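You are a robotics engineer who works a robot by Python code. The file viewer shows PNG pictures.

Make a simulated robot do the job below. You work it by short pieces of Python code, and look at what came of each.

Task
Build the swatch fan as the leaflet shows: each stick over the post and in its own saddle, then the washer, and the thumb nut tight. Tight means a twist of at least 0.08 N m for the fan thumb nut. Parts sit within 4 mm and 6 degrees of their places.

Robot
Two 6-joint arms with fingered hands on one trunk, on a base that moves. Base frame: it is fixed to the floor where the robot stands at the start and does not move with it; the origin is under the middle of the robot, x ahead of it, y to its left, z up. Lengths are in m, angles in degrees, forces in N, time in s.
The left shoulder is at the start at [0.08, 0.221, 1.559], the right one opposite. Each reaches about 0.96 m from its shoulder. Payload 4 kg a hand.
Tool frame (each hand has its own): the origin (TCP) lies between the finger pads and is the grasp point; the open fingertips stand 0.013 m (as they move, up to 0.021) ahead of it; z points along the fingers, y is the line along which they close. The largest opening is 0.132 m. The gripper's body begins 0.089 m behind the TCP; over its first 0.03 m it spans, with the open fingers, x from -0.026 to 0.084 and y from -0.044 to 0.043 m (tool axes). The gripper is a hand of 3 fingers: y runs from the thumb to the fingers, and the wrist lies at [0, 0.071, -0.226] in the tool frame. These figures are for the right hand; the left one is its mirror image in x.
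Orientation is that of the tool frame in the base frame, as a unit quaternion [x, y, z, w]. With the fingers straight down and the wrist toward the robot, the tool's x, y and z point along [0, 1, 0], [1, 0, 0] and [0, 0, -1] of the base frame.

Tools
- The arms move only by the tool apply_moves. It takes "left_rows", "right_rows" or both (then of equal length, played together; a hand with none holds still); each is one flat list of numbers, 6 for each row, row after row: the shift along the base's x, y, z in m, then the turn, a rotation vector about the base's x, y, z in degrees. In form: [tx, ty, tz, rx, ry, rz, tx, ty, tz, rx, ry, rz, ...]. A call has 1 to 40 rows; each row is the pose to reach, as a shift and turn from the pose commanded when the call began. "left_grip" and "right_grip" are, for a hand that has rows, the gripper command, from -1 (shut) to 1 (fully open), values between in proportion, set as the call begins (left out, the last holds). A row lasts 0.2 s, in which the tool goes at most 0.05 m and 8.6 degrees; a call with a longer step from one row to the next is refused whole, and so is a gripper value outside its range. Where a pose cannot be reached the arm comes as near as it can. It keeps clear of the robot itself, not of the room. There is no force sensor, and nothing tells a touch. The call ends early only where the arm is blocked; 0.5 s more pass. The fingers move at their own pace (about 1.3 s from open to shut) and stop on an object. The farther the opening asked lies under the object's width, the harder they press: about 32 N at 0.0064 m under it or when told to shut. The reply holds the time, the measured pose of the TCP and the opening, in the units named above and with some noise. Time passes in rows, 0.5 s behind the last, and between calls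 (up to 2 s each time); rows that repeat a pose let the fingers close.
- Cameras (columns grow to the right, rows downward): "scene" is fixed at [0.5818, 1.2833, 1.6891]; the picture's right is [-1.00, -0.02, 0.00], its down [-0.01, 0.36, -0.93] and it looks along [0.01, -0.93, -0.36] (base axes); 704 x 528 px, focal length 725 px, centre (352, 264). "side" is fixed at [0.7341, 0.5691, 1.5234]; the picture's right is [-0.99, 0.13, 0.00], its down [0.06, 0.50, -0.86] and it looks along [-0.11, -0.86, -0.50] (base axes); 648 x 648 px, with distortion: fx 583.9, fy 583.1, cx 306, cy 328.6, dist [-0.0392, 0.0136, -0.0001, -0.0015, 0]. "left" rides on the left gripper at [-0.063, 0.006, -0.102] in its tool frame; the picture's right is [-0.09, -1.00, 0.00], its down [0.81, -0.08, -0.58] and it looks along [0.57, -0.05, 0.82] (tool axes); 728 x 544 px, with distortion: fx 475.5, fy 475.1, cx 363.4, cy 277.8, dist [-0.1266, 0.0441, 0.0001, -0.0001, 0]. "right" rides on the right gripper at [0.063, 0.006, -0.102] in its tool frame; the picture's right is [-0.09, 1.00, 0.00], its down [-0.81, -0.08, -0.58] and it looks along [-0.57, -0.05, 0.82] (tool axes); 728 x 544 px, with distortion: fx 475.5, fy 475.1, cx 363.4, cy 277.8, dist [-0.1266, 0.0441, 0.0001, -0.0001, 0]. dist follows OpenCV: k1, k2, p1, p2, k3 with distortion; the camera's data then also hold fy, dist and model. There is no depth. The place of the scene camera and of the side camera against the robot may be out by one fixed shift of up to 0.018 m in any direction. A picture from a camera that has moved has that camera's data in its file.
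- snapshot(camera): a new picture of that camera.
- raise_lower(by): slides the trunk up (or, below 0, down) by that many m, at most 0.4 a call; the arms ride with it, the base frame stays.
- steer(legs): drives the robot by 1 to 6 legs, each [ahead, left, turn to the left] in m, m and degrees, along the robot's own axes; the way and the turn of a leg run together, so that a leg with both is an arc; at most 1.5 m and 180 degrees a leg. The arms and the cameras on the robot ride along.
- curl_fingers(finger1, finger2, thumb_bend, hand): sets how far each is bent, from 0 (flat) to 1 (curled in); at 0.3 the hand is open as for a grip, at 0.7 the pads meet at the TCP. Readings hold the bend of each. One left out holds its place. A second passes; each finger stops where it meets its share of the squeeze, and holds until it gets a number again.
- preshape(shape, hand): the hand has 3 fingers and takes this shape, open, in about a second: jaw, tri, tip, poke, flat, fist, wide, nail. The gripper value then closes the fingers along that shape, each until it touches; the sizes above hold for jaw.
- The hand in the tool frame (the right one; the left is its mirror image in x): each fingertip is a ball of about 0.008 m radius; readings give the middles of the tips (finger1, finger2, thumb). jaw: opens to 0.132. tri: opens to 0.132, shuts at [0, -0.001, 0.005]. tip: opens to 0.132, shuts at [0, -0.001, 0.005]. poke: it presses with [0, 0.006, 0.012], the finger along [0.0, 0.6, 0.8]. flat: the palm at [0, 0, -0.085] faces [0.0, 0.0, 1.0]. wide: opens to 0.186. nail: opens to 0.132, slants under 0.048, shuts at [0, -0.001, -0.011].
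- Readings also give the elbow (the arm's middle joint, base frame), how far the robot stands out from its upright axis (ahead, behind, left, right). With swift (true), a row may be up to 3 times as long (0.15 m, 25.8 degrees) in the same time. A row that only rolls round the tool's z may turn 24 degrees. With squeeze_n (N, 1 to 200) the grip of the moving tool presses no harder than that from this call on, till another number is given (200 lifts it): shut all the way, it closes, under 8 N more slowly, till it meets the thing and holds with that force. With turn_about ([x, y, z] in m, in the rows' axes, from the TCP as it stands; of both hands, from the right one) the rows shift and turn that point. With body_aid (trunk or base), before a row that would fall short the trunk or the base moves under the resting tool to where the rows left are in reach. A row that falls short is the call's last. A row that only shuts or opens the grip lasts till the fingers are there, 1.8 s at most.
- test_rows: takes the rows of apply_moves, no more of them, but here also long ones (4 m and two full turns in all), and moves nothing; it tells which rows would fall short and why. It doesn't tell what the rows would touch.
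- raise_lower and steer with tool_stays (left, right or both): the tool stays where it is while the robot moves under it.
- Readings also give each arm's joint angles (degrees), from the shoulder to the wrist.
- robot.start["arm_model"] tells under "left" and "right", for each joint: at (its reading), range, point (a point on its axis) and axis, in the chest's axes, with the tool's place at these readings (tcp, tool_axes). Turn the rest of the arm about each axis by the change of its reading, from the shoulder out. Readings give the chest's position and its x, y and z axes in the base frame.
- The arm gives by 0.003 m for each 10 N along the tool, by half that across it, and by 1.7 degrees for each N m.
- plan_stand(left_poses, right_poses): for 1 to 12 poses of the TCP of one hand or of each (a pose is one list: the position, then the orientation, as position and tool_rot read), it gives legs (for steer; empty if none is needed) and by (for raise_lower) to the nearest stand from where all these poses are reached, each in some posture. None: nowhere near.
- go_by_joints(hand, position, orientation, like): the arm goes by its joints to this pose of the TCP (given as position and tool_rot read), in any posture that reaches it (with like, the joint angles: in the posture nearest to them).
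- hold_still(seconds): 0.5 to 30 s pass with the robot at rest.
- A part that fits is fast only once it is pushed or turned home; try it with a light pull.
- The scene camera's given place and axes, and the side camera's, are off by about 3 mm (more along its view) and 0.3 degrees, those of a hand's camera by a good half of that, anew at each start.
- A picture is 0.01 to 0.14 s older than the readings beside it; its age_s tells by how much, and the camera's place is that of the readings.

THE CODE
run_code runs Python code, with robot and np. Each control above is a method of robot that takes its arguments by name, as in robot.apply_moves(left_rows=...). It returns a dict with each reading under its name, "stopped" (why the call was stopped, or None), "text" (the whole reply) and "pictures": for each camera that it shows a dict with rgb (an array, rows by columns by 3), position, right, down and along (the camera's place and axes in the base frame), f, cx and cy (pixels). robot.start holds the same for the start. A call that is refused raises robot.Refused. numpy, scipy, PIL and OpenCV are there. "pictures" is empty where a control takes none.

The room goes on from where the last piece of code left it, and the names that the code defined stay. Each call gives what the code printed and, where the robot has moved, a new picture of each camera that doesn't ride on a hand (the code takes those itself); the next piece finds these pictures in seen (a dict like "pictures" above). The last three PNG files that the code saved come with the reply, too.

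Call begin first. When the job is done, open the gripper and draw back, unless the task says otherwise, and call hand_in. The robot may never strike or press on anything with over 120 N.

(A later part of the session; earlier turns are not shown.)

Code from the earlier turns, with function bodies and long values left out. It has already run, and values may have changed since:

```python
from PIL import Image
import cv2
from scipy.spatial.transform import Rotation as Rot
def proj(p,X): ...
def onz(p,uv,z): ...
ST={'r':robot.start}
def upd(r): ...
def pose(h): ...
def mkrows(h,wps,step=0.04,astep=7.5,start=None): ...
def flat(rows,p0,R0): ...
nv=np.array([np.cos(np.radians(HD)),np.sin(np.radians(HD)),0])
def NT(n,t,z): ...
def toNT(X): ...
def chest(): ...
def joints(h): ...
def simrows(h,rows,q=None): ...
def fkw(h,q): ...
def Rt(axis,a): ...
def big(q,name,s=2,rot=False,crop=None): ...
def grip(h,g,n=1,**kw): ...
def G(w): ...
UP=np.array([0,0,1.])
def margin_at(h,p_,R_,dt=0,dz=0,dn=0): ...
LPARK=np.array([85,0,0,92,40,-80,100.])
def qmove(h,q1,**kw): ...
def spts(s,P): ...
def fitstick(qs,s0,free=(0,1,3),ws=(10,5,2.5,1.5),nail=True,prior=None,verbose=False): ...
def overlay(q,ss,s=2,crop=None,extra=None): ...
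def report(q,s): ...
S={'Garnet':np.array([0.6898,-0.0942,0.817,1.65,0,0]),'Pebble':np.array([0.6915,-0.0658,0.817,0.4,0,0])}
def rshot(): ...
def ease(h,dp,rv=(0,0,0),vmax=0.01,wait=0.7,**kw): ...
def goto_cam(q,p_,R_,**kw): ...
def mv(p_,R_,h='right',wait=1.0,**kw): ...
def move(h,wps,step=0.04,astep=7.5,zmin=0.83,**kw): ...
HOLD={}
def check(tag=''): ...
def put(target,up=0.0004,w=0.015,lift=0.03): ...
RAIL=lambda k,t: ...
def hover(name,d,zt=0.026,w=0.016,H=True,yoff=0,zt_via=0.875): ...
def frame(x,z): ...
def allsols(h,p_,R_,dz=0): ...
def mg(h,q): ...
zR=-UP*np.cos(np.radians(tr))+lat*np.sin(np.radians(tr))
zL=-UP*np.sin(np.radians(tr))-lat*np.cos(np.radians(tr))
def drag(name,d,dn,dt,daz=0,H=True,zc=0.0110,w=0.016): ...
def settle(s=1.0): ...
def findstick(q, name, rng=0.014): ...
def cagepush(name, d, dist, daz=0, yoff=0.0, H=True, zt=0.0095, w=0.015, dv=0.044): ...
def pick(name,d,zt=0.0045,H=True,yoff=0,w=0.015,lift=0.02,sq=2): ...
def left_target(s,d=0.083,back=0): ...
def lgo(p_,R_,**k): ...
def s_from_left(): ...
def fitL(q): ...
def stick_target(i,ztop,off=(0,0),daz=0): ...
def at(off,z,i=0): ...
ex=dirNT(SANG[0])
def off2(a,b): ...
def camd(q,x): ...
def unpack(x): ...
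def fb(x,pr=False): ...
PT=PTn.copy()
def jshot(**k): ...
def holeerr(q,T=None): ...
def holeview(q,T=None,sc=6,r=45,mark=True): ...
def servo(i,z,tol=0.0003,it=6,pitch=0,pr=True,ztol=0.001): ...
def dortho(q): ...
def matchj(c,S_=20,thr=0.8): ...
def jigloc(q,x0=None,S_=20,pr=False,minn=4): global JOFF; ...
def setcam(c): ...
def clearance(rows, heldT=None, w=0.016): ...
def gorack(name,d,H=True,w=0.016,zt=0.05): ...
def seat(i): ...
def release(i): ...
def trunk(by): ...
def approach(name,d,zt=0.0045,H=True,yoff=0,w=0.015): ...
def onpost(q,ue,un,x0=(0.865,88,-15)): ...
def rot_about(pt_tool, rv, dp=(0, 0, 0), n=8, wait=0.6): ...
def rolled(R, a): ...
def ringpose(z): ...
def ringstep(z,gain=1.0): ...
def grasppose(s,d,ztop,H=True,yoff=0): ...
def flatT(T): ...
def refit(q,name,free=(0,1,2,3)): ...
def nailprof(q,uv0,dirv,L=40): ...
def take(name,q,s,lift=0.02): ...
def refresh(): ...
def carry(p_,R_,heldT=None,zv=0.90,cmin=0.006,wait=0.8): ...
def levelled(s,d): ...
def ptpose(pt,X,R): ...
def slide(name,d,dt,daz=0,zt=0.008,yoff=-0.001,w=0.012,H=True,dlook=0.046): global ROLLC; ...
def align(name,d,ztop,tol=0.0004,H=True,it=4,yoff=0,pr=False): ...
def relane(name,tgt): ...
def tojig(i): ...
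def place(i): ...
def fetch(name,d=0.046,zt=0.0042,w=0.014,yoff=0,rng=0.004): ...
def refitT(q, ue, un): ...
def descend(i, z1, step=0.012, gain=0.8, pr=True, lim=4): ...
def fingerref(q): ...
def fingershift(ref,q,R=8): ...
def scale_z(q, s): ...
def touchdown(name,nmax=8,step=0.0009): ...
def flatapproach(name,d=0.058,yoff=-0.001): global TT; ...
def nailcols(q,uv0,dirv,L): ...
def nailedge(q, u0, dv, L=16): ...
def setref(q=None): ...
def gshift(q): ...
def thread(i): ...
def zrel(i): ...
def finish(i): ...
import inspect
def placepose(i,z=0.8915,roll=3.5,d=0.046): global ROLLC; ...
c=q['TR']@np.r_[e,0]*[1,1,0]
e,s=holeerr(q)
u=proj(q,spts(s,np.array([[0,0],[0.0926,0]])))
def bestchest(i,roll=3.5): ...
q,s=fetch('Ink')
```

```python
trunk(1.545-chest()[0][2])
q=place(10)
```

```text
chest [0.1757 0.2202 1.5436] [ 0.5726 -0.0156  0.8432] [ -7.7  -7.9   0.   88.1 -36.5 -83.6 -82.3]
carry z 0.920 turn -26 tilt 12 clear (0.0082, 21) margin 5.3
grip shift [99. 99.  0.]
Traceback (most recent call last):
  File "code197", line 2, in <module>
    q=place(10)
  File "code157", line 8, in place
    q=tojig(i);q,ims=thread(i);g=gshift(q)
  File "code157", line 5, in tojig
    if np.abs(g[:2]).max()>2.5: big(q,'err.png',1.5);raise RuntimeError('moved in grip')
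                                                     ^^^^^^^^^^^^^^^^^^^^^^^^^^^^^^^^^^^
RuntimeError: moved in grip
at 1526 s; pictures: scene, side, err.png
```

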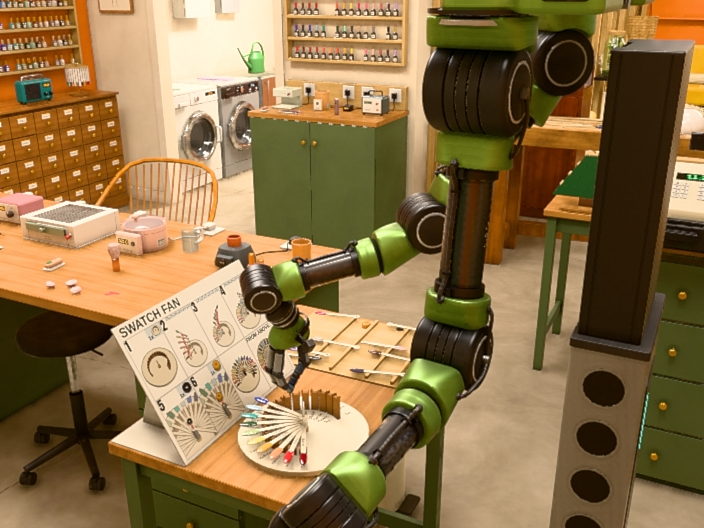

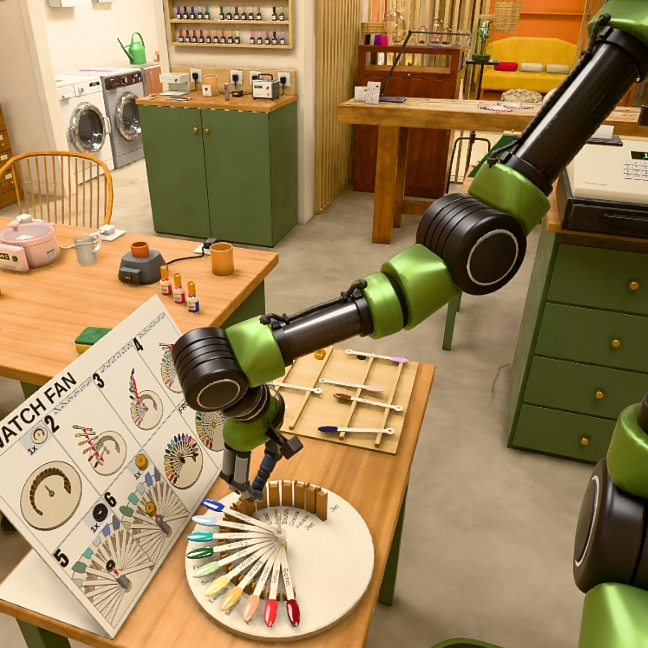

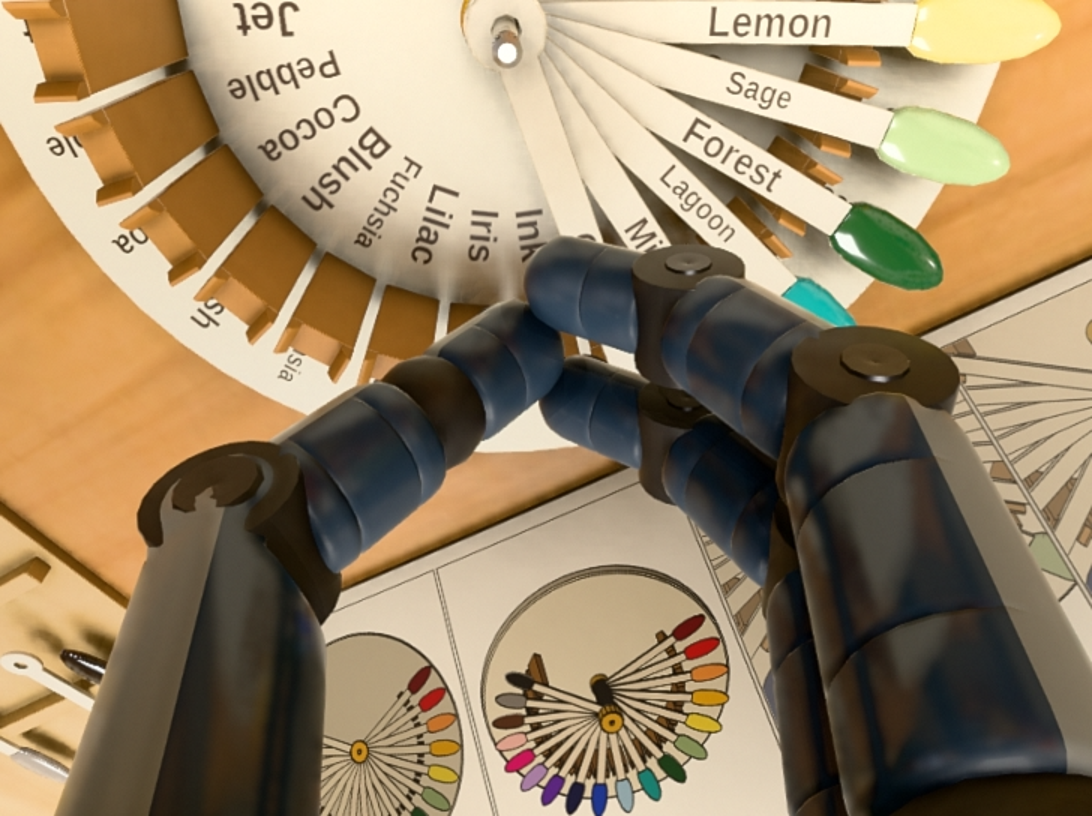

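```python
print(HOLD.get('T'));HOLD.clear()
im=seen['side']['rgb'][330:470,220:440];Image.fromarray(cv2.resize(im,None,fx=5,fy=5,interpolation=cv2.INTER_CUBIC)).save('b.png')
grip('right',G(0.014),n=2);ease('right',(0,0,0.01),wait=0)
S['Ink']=np.array([0.528,0.025,0.8191,5,0,0.])
gorack('Ink',0.046,zt=0.06);q=rshot();big(q,'a.png',1.5)
```

```text
(array([ 0.046 , -0.0004,  0.0042]), array([-0.9999,  0.0122, -0.0018]), array([ 0.002 ,  0.0641, -0.9979]))
carry z 0.910 turn 27 tilt 10 clear (0.0066, 6) margin 4.1
at 1532 s; pictures: scene, side, b.png, a.png
```

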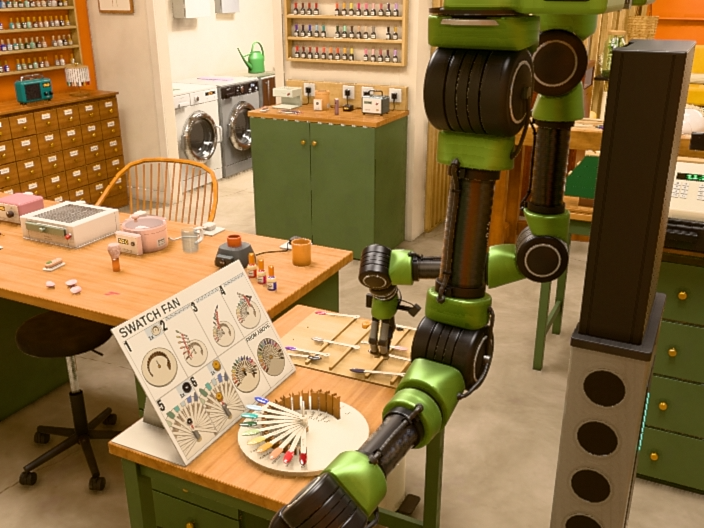

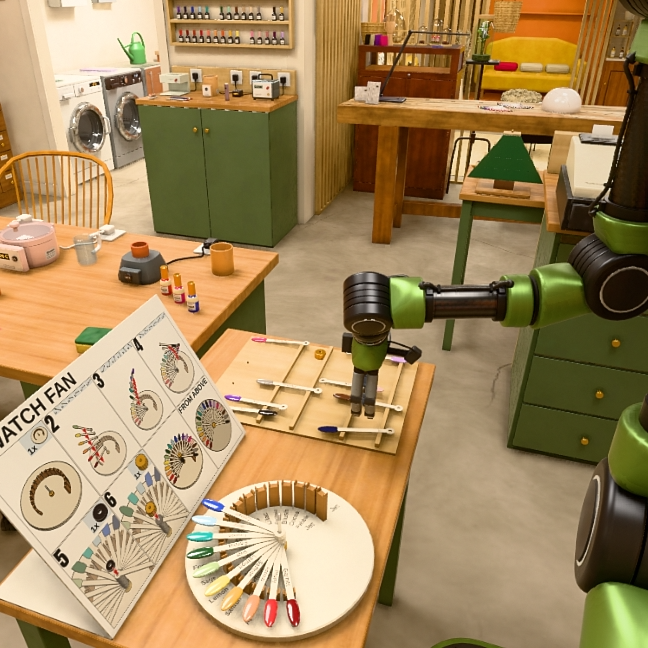

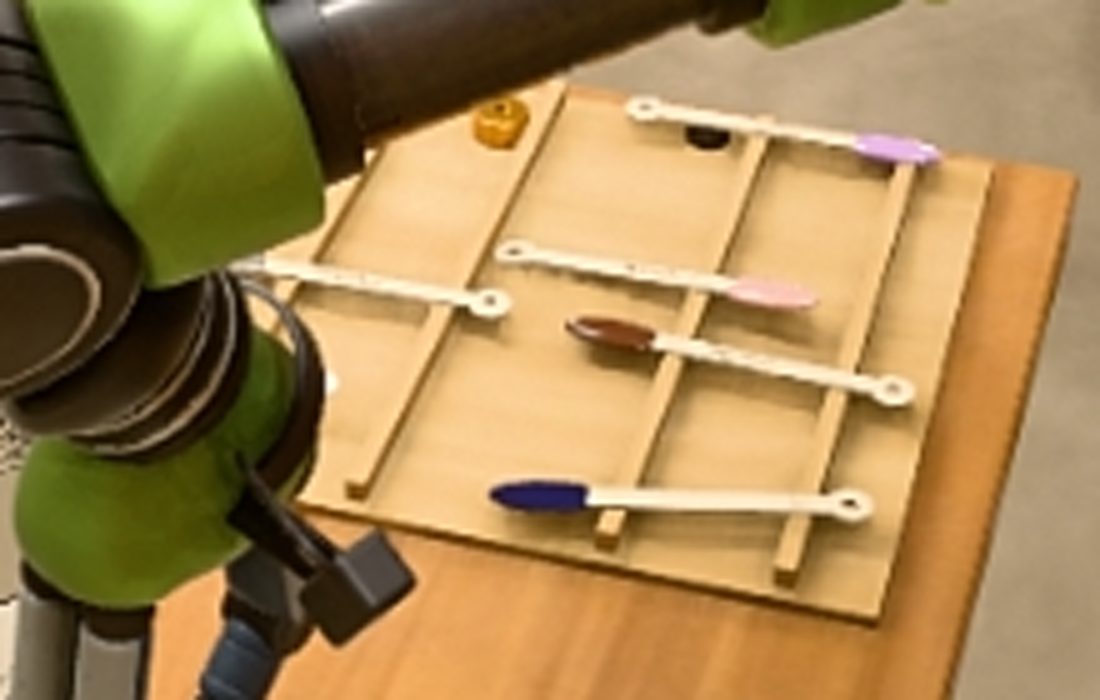

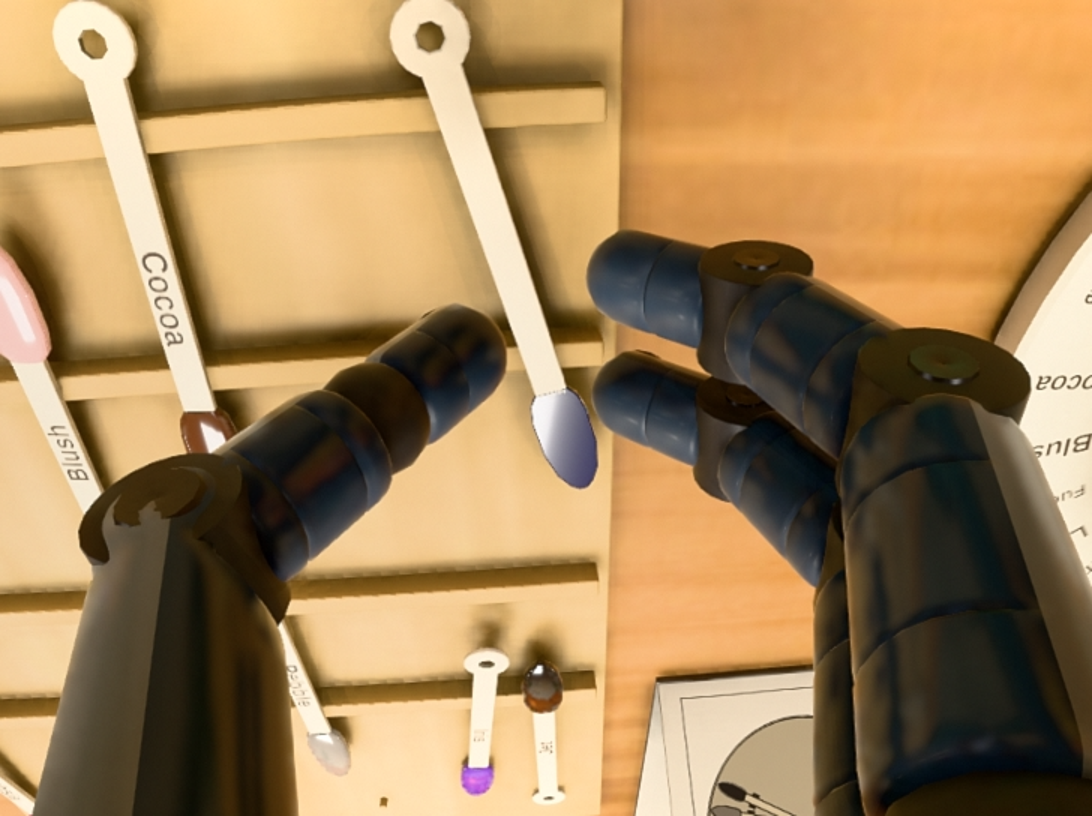

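```python
import types
fs=[(v.__code__.co_filename,k) for k,v in globals().items() if isinstance(v,types.FunctionType) and v.__code__.co_filename.startswith('code')]
fs.sort(key=lambda a:int(a[0][4:]));print([(int(a[4:]),k) for a,k in fs])
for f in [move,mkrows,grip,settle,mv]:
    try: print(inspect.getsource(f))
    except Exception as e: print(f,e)
import linecache
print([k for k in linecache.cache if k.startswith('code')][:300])
```

```text
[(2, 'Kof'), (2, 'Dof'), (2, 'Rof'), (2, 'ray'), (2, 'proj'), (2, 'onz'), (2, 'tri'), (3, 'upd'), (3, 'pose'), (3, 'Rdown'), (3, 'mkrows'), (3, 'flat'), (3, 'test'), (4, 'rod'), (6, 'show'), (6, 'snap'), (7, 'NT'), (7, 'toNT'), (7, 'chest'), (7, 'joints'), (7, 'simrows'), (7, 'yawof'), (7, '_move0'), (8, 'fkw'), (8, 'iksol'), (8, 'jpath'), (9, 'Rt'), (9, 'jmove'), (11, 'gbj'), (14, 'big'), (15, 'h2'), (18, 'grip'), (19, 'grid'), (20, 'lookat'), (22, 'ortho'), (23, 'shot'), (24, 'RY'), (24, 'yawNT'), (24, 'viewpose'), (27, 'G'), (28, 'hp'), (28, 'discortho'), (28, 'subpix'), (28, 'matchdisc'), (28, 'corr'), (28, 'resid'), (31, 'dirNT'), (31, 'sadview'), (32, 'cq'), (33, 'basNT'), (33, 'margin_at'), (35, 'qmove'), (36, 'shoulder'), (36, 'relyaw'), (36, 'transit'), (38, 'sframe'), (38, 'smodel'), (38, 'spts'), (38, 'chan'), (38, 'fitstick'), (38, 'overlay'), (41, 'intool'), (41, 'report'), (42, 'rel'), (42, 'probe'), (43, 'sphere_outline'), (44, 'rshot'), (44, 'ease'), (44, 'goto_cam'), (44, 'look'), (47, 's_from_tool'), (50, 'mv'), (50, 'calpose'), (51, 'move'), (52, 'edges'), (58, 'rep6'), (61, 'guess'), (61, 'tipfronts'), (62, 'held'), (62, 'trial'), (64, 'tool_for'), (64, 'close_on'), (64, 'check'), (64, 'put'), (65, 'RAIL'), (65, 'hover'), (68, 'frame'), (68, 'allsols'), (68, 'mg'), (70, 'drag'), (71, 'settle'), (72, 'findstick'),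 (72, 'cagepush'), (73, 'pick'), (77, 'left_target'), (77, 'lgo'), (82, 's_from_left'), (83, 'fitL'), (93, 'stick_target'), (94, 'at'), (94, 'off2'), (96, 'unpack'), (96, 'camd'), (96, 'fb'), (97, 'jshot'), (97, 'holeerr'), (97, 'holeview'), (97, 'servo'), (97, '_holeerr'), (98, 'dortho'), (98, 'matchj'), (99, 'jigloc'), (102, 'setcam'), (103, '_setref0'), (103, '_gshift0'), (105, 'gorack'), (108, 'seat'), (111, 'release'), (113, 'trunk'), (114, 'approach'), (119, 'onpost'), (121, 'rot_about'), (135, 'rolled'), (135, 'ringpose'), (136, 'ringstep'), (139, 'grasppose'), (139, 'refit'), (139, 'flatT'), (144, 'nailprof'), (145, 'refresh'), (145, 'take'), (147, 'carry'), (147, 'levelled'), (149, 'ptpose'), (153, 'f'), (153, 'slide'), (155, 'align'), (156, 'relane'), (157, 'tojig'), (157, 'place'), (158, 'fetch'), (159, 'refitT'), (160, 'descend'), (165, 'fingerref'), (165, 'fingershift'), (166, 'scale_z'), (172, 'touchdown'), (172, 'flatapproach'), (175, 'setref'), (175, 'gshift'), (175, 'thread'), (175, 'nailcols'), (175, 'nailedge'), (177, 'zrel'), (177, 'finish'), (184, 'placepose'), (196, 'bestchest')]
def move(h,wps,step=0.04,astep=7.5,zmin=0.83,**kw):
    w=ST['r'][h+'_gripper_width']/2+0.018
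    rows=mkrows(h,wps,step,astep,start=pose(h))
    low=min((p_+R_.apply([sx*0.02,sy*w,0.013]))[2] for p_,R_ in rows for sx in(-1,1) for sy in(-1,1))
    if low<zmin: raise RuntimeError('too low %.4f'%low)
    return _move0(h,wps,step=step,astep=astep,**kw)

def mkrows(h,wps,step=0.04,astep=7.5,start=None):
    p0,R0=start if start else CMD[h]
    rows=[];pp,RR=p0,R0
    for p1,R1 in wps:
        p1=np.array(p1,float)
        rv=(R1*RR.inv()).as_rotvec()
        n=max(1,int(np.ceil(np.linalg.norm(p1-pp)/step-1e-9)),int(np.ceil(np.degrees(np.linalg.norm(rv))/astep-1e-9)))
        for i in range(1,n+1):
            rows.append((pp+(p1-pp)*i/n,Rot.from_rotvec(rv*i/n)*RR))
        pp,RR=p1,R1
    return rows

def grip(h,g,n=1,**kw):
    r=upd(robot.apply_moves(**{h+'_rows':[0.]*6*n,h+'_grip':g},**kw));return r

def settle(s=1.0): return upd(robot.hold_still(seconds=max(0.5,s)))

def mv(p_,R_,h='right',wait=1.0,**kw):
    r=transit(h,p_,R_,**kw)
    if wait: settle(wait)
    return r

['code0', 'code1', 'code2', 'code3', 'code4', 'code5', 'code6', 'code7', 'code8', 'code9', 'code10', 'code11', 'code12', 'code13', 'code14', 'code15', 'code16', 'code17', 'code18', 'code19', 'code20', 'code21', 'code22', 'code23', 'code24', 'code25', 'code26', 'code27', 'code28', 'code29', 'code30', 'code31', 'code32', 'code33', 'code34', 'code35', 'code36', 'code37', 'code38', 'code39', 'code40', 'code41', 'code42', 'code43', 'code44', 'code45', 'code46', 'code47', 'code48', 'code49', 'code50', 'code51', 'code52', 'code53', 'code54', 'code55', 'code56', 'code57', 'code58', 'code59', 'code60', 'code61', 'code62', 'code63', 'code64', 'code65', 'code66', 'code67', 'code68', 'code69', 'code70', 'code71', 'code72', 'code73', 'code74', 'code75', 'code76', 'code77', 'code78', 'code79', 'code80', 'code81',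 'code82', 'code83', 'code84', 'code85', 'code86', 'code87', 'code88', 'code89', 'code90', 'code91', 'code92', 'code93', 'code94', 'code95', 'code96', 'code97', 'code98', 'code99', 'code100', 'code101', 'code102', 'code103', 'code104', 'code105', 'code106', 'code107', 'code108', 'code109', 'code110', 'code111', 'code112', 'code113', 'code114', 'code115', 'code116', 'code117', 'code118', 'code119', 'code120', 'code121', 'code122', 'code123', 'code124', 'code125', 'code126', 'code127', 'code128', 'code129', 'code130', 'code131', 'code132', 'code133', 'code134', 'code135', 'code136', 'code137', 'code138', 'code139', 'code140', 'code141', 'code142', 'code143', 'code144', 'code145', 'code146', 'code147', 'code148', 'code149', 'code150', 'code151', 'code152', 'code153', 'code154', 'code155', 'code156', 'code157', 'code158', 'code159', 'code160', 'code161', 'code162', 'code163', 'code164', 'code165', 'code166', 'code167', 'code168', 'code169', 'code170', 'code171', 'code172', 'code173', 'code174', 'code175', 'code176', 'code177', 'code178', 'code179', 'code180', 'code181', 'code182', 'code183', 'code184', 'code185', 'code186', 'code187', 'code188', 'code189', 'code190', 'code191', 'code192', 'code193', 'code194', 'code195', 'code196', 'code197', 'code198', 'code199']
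at 1532 s; pictures: none, as the robot has not moved
```

```python
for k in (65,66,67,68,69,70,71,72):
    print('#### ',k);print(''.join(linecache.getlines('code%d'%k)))
print('zL',toNT(zL),'zR',toNT(zR),'ex',toNT(ex) if np.shape(ex)==(3,) else ex,LPARK)
```

```text
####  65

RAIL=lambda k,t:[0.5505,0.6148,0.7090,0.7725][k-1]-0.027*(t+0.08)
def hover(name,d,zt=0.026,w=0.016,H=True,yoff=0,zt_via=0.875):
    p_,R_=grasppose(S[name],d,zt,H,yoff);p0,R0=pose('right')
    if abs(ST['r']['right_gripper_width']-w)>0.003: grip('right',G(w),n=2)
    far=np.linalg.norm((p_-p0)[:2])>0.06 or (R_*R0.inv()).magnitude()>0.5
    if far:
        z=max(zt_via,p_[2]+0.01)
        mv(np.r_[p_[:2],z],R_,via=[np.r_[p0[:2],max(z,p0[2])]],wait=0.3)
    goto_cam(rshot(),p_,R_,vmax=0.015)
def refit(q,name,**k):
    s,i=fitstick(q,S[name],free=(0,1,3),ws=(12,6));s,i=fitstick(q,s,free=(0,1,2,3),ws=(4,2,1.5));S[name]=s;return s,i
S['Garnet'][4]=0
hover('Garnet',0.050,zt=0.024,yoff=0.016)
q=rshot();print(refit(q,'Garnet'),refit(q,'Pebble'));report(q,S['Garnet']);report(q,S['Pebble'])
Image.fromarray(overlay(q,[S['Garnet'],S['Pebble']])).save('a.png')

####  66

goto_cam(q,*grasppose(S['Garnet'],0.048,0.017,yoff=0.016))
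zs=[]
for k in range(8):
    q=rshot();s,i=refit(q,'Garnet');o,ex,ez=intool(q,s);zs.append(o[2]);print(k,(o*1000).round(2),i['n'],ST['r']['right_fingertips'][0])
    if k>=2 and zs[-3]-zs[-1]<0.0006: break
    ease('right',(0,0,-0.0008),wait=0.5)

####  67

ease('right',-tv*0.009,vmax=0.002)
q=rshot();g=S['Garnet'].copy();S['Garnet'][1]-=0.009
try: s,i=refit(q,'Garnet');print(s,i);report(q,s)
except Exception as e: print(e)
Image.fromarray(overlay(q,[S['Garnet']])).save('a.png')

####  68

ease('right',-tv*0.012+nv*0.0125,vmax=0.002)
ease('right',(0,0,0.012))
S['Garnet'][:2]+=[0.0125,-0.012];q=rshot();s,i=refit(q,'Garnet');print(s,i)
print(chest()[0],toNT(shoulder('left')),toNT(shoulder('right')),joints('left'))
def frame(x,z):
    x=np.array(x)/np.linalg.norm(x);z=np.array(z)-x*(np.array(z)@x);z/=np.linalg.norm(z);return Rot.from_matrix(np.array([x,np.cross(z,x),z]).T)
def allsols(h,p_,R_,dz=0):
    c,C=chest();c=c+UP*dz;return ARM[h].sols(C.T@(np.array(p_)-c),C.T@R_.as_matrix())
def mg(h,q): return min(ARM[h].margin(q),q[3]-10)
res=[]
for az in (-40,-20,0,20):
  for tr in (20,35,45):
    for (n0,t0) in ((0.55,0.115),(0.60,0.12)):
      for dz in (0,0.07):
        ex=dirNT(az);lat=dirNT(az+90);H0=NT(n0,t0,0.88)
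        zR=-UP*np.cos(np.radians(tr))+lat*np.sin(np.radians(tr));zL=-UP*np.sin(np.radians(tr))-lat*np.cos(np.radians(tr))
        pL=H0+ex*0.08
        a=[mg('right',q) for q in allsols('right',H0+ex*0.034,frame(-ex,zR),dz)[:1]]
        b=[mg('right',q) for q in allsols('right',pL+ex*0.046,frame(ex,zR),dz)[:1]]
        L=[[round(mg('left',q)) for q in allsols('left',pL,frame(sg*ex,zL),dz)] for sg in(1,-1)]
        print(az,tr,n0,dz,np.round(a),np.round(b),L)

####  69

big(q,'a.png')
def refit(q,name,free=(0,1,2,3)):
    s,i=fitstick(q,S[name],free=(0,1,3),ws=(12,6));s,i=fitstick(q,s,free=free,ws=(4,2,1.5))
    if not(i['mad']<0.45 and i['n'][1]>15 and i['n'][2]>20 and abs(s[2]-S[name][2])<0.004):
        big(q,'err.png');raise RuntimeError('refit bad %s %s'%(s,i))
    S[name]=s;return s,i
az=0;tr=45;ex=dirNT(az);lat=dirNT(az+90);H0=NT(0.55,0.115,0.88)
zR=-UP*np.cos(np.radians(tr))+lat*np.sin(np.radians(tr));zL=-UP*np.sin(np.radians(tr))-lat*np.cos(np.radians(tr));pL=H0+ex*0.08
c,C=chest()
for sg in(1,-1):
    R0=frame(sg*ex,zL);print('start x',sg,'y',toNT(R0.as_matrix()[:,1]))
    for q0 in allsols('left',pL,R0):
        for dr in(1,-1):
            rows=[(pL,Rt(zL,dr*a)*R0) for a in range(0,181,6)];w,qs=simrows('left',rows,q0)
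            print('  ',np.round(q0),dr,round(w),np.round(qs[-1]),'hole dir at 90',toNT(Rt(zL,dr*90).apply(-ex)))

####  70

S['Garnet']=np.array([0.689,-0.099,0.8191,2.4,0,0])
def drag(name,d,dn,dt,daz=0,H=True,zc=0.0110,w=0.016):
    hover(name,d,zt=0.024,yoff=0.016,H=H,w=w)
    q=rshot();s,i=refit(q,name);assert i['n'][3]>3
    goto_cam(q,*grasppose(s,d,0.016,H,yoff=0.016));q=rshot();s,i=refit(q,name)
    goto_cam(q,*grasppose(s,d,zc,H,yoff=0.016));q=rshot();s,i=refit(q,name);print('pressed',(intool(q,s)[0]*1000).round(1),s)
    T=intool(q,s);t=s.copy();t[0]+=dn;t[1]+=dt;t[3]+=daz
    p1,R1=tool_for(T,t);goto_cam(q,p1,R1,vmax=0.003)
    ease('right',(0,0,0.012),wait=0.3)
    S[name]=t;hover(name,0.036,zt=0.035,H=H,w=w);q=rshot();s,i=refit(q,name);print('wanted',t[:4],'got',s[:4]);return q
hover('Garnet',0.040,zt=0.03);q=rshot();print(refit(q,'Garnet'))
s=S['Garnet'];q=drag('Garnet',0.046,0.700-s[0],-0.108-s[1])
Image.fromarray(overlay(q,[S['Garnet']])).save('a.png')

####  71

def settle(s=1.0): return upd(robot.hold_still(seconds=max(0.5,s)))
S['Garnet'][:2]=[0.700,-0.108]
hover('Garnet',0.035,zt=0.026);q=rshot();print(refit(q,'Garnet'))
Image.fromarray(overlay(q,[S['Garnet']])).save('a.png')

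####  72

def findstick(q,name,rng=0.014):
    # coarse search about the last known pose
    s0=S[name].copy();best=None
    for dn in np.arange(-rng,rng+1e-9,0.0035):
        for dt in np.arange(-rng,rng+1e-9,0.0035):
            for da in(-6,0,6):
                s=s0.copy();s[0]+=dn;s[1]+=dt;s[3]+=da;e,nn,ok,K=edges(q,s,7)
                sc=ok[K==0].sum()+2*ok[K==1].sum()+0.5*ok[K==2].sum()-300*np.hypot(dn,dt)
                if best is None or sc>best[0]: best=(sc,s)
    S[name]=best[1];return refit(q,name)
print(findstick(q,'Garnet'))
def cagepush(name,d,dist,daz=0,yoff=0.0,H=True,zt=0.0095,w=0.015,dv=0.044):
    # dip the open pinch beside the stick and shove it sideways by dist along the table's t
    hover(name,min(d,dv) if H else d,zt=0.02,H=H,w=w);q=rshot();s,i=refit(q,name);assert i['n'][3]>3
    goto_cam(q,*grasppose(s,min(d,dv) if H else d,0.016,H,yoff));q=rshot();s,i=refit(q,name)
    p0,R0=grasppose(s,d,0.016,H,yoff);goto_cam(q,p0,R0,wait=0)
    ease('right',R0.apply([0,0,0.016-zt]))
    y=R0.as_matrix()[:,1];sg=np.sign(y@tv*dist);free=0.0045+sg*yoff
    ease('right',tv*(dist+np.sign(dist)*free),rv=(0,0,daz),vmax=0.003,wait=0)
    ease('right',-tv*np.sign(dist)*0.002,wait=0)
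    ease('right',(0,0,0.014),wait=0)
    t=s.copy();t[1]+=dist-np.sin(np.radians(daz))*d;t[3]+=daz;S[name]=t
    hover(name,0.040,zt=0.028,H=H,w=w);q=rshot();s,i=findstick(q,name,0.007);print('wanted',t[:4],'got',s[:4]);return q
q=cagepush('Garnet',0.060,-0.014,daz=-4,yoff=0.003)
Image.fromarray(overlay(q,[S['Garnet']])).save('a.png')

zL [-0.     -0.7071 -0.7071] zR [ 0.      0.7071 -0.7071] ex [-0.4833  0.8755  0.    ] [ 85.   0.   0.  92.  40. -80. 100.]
at 1532 s; pictures: none, as the robot has not moved
```

```python
def smove(h,wps,v=0.022,va=4.5,ramp=5,wait=0,minm=1.0):
    st=pose(h);rows=[st]+mkrows(h,wps,0.002,0.4,start=st)
    w,qs=simrows(h,mkrows(h,wps,0.02,4,start=st))
    if w<minm: raise RuntimeError('margin %.1f'%w)
    u=np.r_[0,np.cumsum([max(np.linalg.norm(b[0]-a[0])/v,np.degrees((b[1]*a[1].inv()).magnitude())/va,1e-6) for a,b in zip(rows[:-1],rows[1:])])]
    def at_(x):
        j=min(np.searchsorted(u,x,side='right')-1,len(rows)-2);f=(x-u[j])/(u[j+1]-u[j]);a,b=rows[j],rows[j+1]
        return a[0]+(b[0]-a[0])*f,Rot.from_rotvec((b[1]*a[1].inv()).as_rotvec()*f)*a[1]
    nch=int(np.ceil(u[-1]/(39-ramp)));base=st
    for c in range(nch):
        u0,u1=u[-1]*c/nch,u[-1]*(c+1)/nch;r_=min(ramp,max(2,int(np.ceil(np.sqrt((u1-u0)*ramp)))));n=max(2*r_,int(np.ceil(u1-u0))+r_)
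        k=np.arange(n)+0.5;sp=np.sin(np.pi/2*np.minimum(1,np.minimum(k,n-k)/r_))**2;ss=np.cumsum(sp)/sp.sum()
        ch=[at_(u0+(u1-u0)*s_) for s_ in ss]
        r=upd(robot.apply_moves(**{h+'_rows':flat(ch,*base)}));base=ch[-1]
        if r['stopped'] or 'out of reach' in r['text']: print(r['text']);raise RuntimeError('stopped')
    if wait: settle(wait)
_carry_fast=carry
def carry(p_,R_,heldT=None,zv=0.90,cmin=0.006,wait=0.8):
    if heldT is None: return _carry_fast(p_,R_,heldT,zv,cmin,wait)
    p0,R0=pose('right');why=[]
    for z in(zv,zv+0.01,zv+0.02,zv+0.04,zv+0.06,zv+0.08):
        up0=np.r_[p0[:2],max(z,p0[2])];up1=np.r_[p_[:2],max(z,p_[2])]
        pre=[(up0,R0)] if up0[2]>p0[2]+1e-4 else []
        sv=ST['r'];ST['r']=dict(sv);ST['r']['right_position']=list(up0)
        try: wps,dyy,tau=transit_wps('right',up1,R_)
        finally: ST['r']=sv
        if len(wps)>1 and np.linalg.norm(wps[-1][0]-wps[-2][0])<1e-6: wps=wps[:-1]
        wps=wps+[(p_,R_)]
        rows=mkrows('right',wps,0.02,4,start=(up0,R0));c=clearance(rows[:-1],heldT)
        m,_=simrows('right',mkrows('right',pre+wps,0.04,8,start=(p0,R0)));why.append((z,c,round(m,1)))
        if c[0]>=cmin and m>=1: break
    else: raise RuntimeError('no clear path %s'%(why,))
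    print('carry z %.3f turn %d tilt %d clear'%(z,dyy,tau),c,'margin %.1f'%m)
    if pre:
        smove('right',pre,v=0.015)
        if 'np' in HOLD:
            q=rshot();g=gshift(q)
            if np.abs(g[:2]).max()>2.5: big(q,'err.png',1.5);raise RuntimeError('moved in grip on the way up %s'%g)
    smove('right',wps,wait=wait)
q=rshot()
P_=onz(q,np.array([[429/1.5,37/1.5],[549/1.5,393/1.5]]),0.8191);a,b=toNT(P_[0]),toNT(P_[1]);az=np.degrees(np.arctan2(b[1]-a[1],b[0]-a[0]));print(a,b,az)
S['Ink']=np.array([a[0],a[1],0.8191,az,0,0]);s,i=refit(q,'Ink');print(s,i)
Image.fromarray(overlay(q,[s],s=1.5)).save('a.png')
EX=nv.copy();H0=NT(0.55,0.112,0.878);RL0=frame(EX,zL);RR0=frame(-EX,zR);RR1=frame(EX,zR);pL2=NT(0.60,0.088,0.872)
c0=chest()[0][2]
for cz in(1.44,1.47,1.50,1.52,1.544):
    dz=cz-c0
    print(cz,margin_at('right',H0+EX*0.036,RR0,dz=dz)[0],margin_at('right',pL2+EX*0.04,RR1,dz=dz)[0],[(np.round(q_),round(mg('left',q_))) for q_ in allsols('left',H0+EX*0.083,RL0,dz)],[round(mg('left',q_)) for q_ in allsols('left',pL2,Rt(zL,180)*RL0,dz)])
```

```text
[0.5309 0.0079 0.8191] [0.62   0.0328 0.8191] 15.607307941114165
[ 0.5306  0.0082  0.8211 15.8783  0.      0.    ] {'n': [26, 32, 78, 3], 'med': [-0.12, 0.39, -0.01, 0.23], 'mad': 0.12}
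1.44 14.801087987910051 8.57053313750545 [(array([-30.,   9.,   0.,  89.,   4., -96., -59.]), 19), (array([ -30.,    9.,    0.,   89., -176.,   96.,  121.]), -12)] [48, 48]
1.47 19.783736400262924 9.428773657358818 [(array([-30.,   9.,   0.,  84.,   4., -91., -60.]), 24), (array([ -30.,    9.,    0.,   84., -176.,   91.,  120.]), -12)] [48, 48]
1.5 24.76557511176999 10.53675068646831 [(array([-30.,  10.,   0.,  78.,   4., -86., -60.]), 29), (array([ -30.,   10.,    0.,   78., -176.,   86.,  120.]), -12)] [48, 48]
1.52 28.107976452633736 11.469311687370052 [(array([-30.,  10.,   0.,  74.,   4., -82., -60.]), 33), (array([ -30.,   10.,    0.,   74., -176.,   82.,  120.]), -12)] [48, 48]
1.544 32.16754641591237 12.92639831817624 [(array([-30.,  11.,   0.,  69.,   4., -78., -61.]), 37), (array([ -30.,   11.,    0.,   69., -176.,   78.,  119.]), -12)] [42, 42]
at 1532 s; pictures: a.png
```

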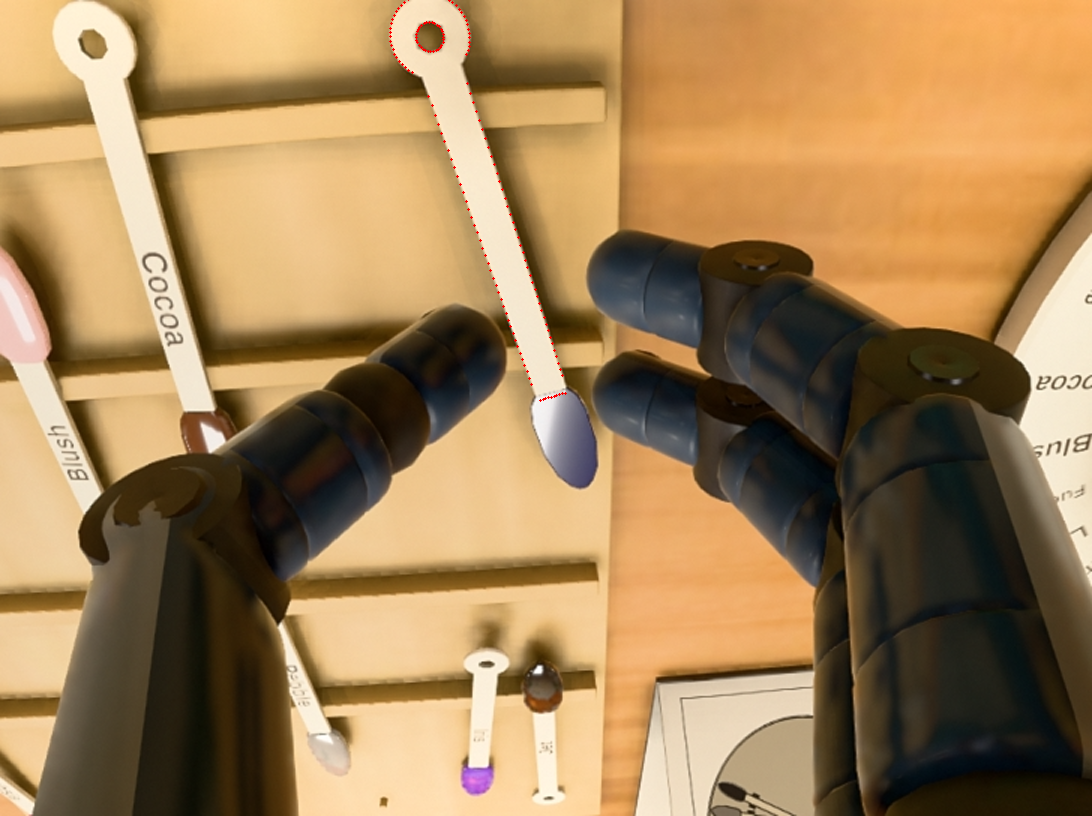

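```python
RL1=Rt(zL,180)*RL0;pL2=NT(0.60,0.088,0.880)
preL=pL2-zL*0.12+UP*0.02
print([np.round(q_) for q_ in allsols('left',preL,RL1)],[np.round(q_) for q_ in allsols('left',preL,RL0)],joints('left'))
qL=[q_ for q_ in allsols('left',preL,RL1) if q_[5]<0][0]
qm=np.array([30,-6,0,108,22,-96,90.])
for a,b in ((joints('left'),qm),(qm,qL)):
    for k in np.linspace(0,1,8):
        p_,R_=fkw('left',a+(b-a)*k);print(toNT(p_).round(3),toNT(p_+R_.apply([-0.085,0,-0.1])).round(3),toNT(p_+R_.apply([0,0.07,-0.226])).round(3))
print(toNT(pose('right')[0]))
```

```text
[array([-10.,  -3.,   0.,  87.,  86., -80.,  85.]), array([-10.,  -3.,   0.,  87., -94.,  80., -95.])] [array([-25.,   0.,   0., 100.,   5., -98., -65.]), array([ -25.,    0.,    0.,  100., -175.,   98.,  115.])] [ 84.8   0.7   0.   85.5  40.7 -75.3  96.4]
[0.361 0.846 0.885] [0.346 0.924 0.989] [0.288 0.822 1.109]
[0.405 0.824 0.895] [0.409 0.902 1.001] [0.339 0.81  1.121]
[0.444 0.799 0.905] [0.467 0.871 1.012] [0.386 0.79  1.134]
[0.479 0.769 0.916] [0.518 0.834 1.024] [0.43  0.764 1.148]
[0.509 0.736 0.928] [0.563 0.79  1.035] [0.468 0.732 1.161]
[0.534 0.702 0.94 ] [0.6   0.741 1.047] [0.501 0.696 1.174]
[0.554 0.665 0.953] [0.629 0.689 1.059] [0.528 0.655 1.188]
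[0.57  0.628 0.966] [0.649 0.635 1.07 ] [0.548 0.612 1.201]
[0.57  0.628 0.966] [0.649 0.635 1.07 ] [0.548 0.612 1.201]
[0.604 0.562 0.954] [0.678 0.575 1.062] [0.567 0.584 1.186]
[0.628 0.493 0.947] [0.697 0.514 1.056] [0.582 0.553 1.171]
[0.64  0.422 0.946] [0.708 0.453 1.053] [0.594 0.52  1.156]
[0.642 0.352 0.95 ] [0.711 0.395 1.053] [0.601 0.486 1.14 ]
[0.634 0.287 0.958] [0.707 0.34  1.054] [0.605 0.452 1.125]
[0.62  0.226 0.97 ] [0.698 0.29  1.055] [0.605 0.417 1.11 ]
[0.6   0.173 0.985] [0.685 0.244 1.056] [0.6   0.382 1.095]
[0.5733 0.0279 0.8794]
at 1532 s; pictures: none, as the robot has not moved
```

```python
preL=pL2-zL*0.16+UP*0.01;qL=[q_ for q_ in allsols('left',preL,RL1) if q_[5]<0][0];print(qL)
grip('left',G(0.022),n=2)
qmove('left',qm);qmove('left',qL);settle(0.5);move('left',[(preL,RL1)]);settle(0.5)
print(toNT(pose('left')[0]),joints('left'))
hover('Ink',0.046,zt=0.028,w=0.014);q=rshot();s,i=refit(q,'Ink');print(s,i);report(q,s)
Image.fromarray(overlay(q,[s],s=1.5)).save('a.png')
```

```text
[ -5.16    -4.3153   0.      91.395   85.1233 -84.5135  87.6389]
off by [0.0011 0.0028 0.0001] 0.5470289287806835
[0.5995 0.1994 1.0024] [ -5.   -5.1   0.   92.3  85.2 -84.9  87.4]
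[ 0.5304  0.0079  0.8203 15.8368  0.      0.    ] {'n': [26, 30, 75, 10], 'med': [-0.1, 0.19, 0.14, -0.08], 'mad': 0.17}
hole in tool mm [46.3 -2.3 28.7] mid y,z [-2.19 28.53] yaw 0.15 pitch 0.24
at 1544 s; pictures: scene, side, a.png
```

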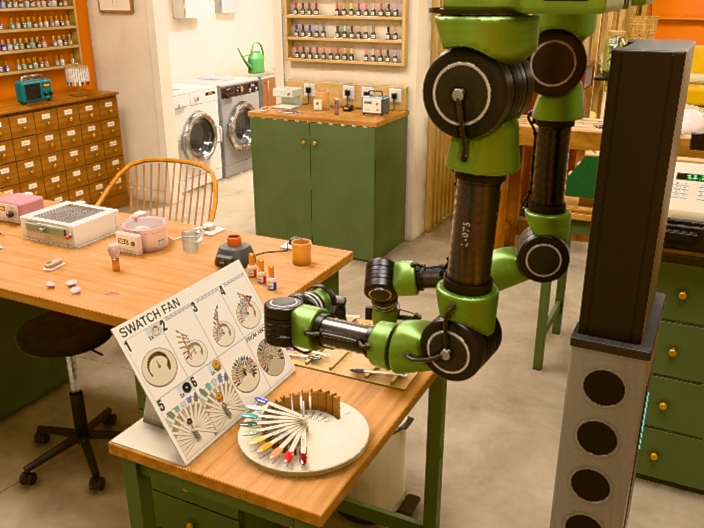

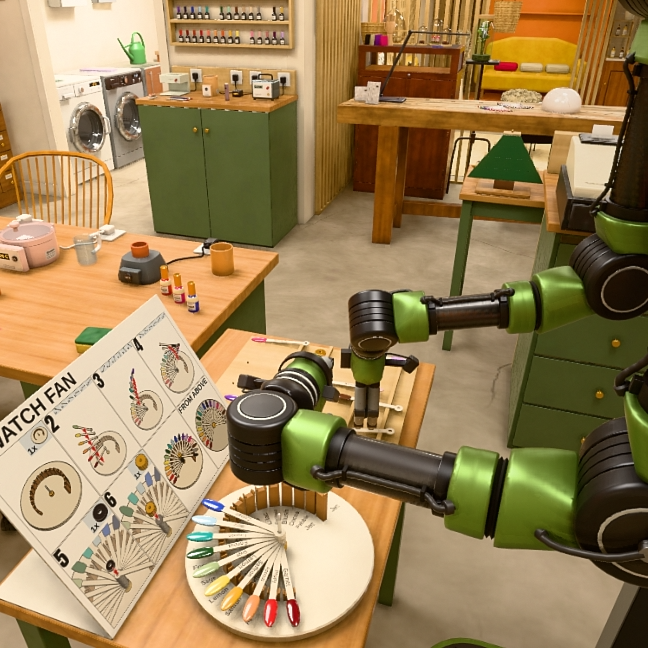

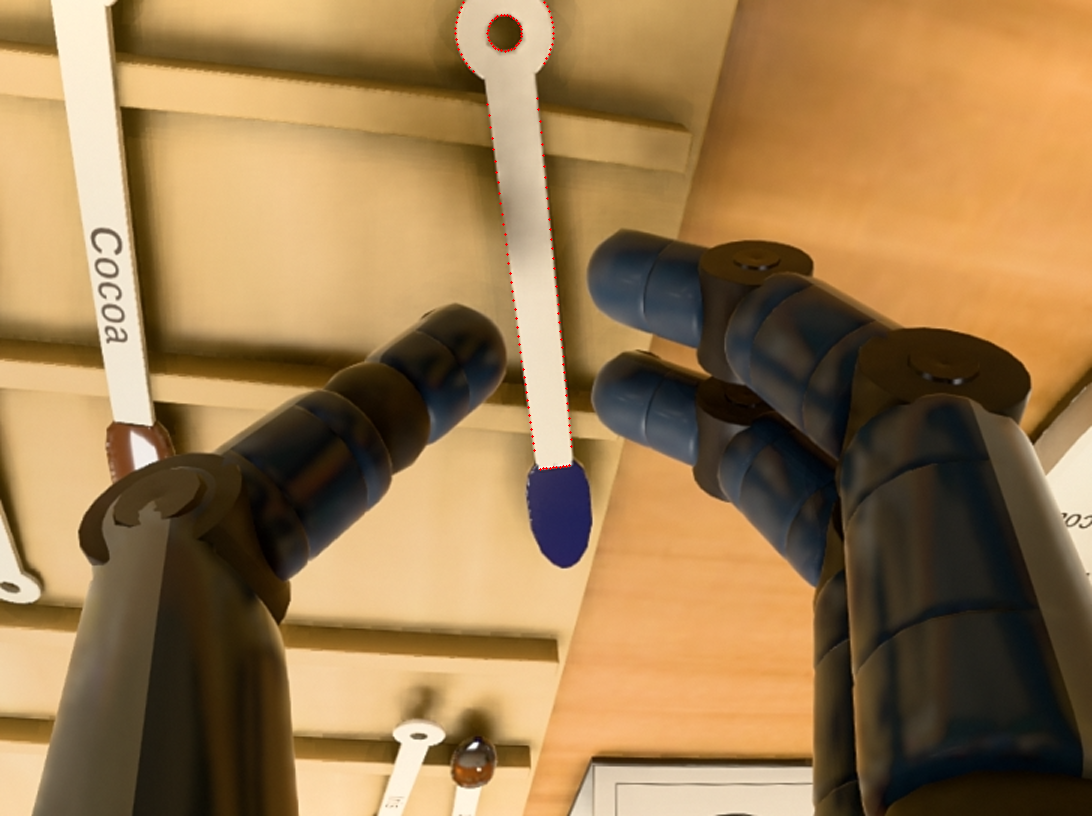

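```python
def fitFD(q,s0,z=None):
    s=np.array(s0,float)
    if z: s[2]=z
    s,i=fitstick(q,s,free=(0,1,3),ws=(8,4,2),nail=False);return s,i
s,i=fitFD(q,S['Ink'],0.8185);print(s,i)
goto_cam(q,*grasppose(s,0.046,0.0175));q=rshot();s,i=fitFD(q,s,0.8180);print(s,i);print('nail fit',fitstick(q,s,free=(0,1,2,3),ws=(6,3,1.5)))
goto_cam(q,*grasppose(s,0.046,0.0062));q=rshot();s,i=fitFD(q,s,0.8176);print(s,i);report(q,s)
s2,i=fitstick(q,s,free=(0,1,2,3),ws=(6,3,1.5));print('nail fit',s2,i);report(q,s2)
for z in(0.816,0.8176,0.819,0.8205): print(z,fitFD(q,s,z)[1])
Image.fromarray(overlay(q,[s],s=1.5)).save('a.png')
```

```text
[ 0.5305  0.0079  0.8185 15.8355  0.      0.    ] {'n': [26, 30, 76, 0], 'med': [-0.61, 0.33, -0.01, None], 'mad': 0.17}
[ 0.53    0.0077  0.818  15.886   0.      0.    ] {'n': [26, 30, 78, 0], 'med': [-0.63, 0.32, -0.01, None], 'mad': 0.21}
nail fit (array([ 0.5299,  0.0077,  0.8198, 15.8746,  0.    ,  0.    ]), {'n': [26, 30, 78, 10], 'med': [-0.1, 0.16, 0.22, -0.09], 'mad': 0.22})
[ 0.5303  0.0076  0.8176 15.8657  0.      0.    ] {'n': [34, 22, 78, 0], 'med': [-0.87, 0.24, -0.09, None], 'mad': 0.22}
hole in tool mm [45.3 -0.4  6.9] mid y,z [-0.71  6.88] yaw -0.39 pitch 0.04
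nail fit [ 0.5303  0.0076  0.8184 15.857   0.      0.    ] {'n': [33, 21, 78, 10], 'med': [-0.63, 0.17, 0.02, 0.2], 'mad': 0.17}
hole in tool mm [45.3 -0.4  6.1] mid y,z [-0.67  6.12] yaw -0.4 pitch 0.04
0.816 {'n': [32, 22, 78, 0], 'med': [-1.3, 0.13, -0.29, None], 'mad': 0.44}
0.8176 {'n': [34, 22, 78, 0], 'med': [-0.87, 0.24, -0.09, None], 'mad': 0.22}
0.819 {'n': [34, 23, 78, 0], 'med': [-0.47, 0.23, 0.12, None], 'mad': 0.19}
0.8205 {'n': [33, 25, 78, 0], 'med': [0.13, 0.07, 0.33, None], 'mad': 0.31}
at 1548 s; pictures: scene, side, a.png
```

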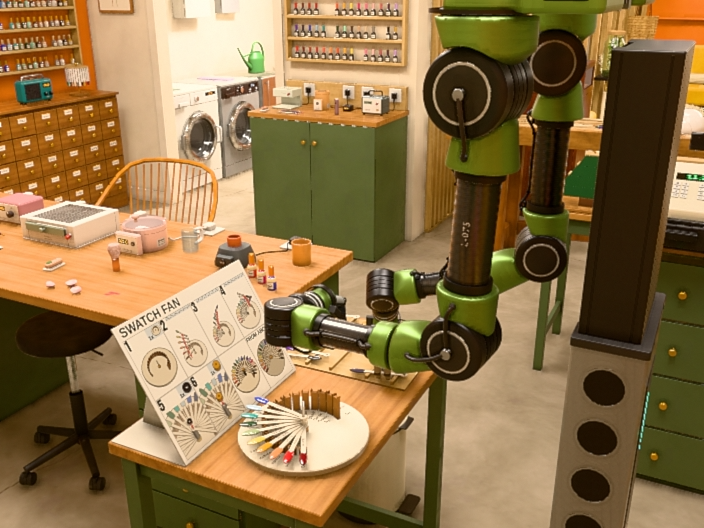

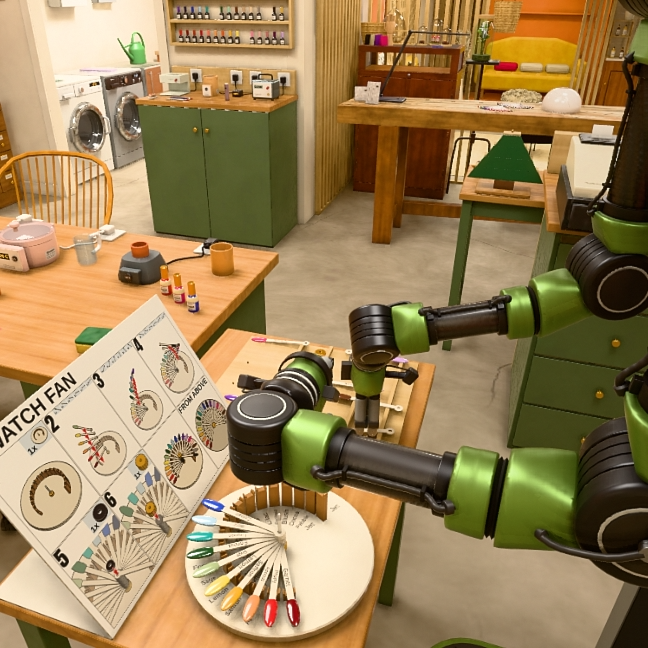

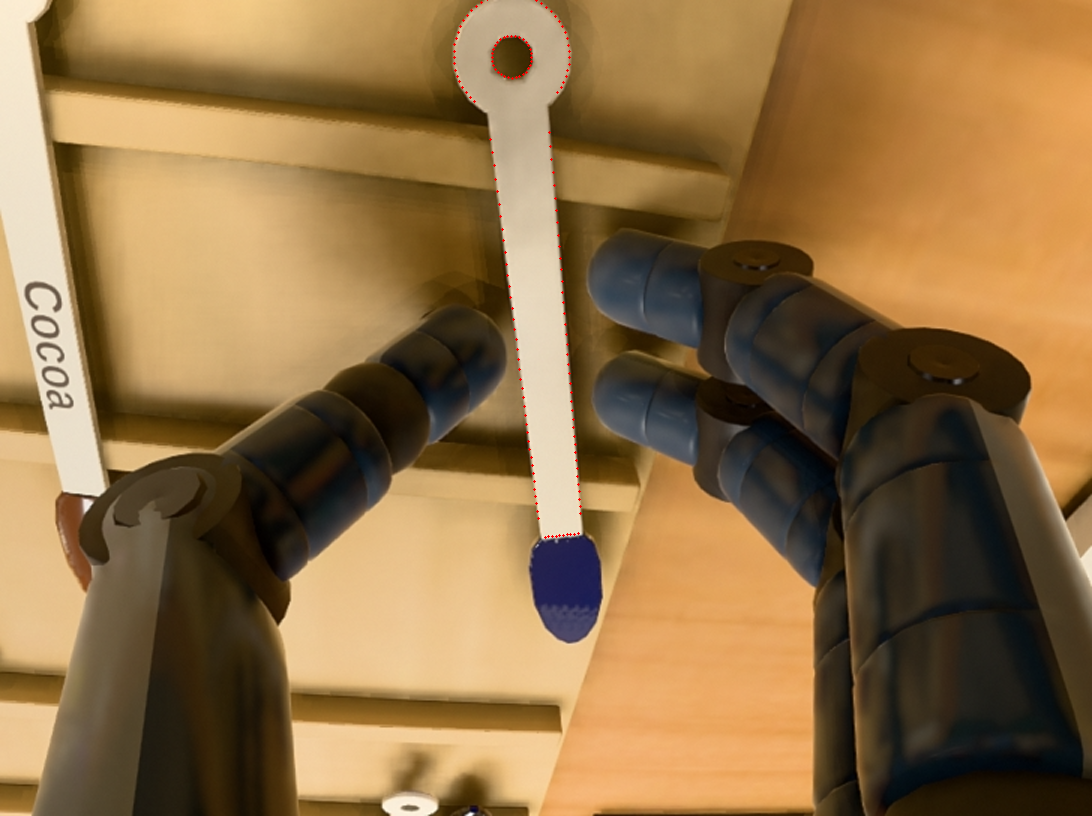

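```python
S['Ink']=s2
q,s=align('Ink',0.046,0.0038,tol=0.0004,it=3);report(q,s)
q,s=take('Ink',q,s);Image.fromarray(overlay(q,[s],s=1.5)).save('a.png')
```

```text
hole in tool mm [45.7 -0.6  3.7] mid y,z [-0.63  3.7 ] yaw -0.02 pitch 0.04
closed mad0.22 t 1554.2 w 0.0065 hole [45.7 -0.9  3.1] mid [0.5 3.1] yaw 1.8 pitch 0.0 roll -3.8 [ 11.6  11.6 -11.7]
hole in tool mm [45.7 -0.9  2.9] mid y,z [0.52 3.01] yaw 1.81 pitch -0.08
now    mad0.22 t 1558.1 w 0.0065 hole [45.7 -0.9  3.1] mid [0.4 3.8] yaw 1.7 pitch -0.9 roll -4.1 [ 11.6  11.6 -11.7]
Traceback (most recent call last):
  File "code145", line 4, in take
    ease('right',(0,0,lift-0.004));return refresh()
                                          ~~~~~~~^^
  File "code145", line 6, in refresh
    q,s6=check('now   ');T0,A_,B_=HOLD['T0'],HOLD['T60'],HOLD['T6']
         ~~~~~^^^^^^^^^^
  File "code64", line 16, in check
    q,s6=held(HOLD['T6'],tag);HOLD['T6']=intool(q,s6);return q,s6
         ~~~~^^^^^^^^^^^^^^^^
  File "code62", line 8, in held
    big(q,'err.png');raise RuntimeError('held fit bad %s'%i)
                     ^^^^^^^^^^^^^^^^^^^^^^^^^^^^^^^^^^^^^^^
RuntimeError: held fit bad {'n': [33, 20, 70, 10], 'med': [-0.22, 0.14, 0.17, 0.02], 'mad': 0.22}
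at 1558 s; pictures: scene, side, err.png
```

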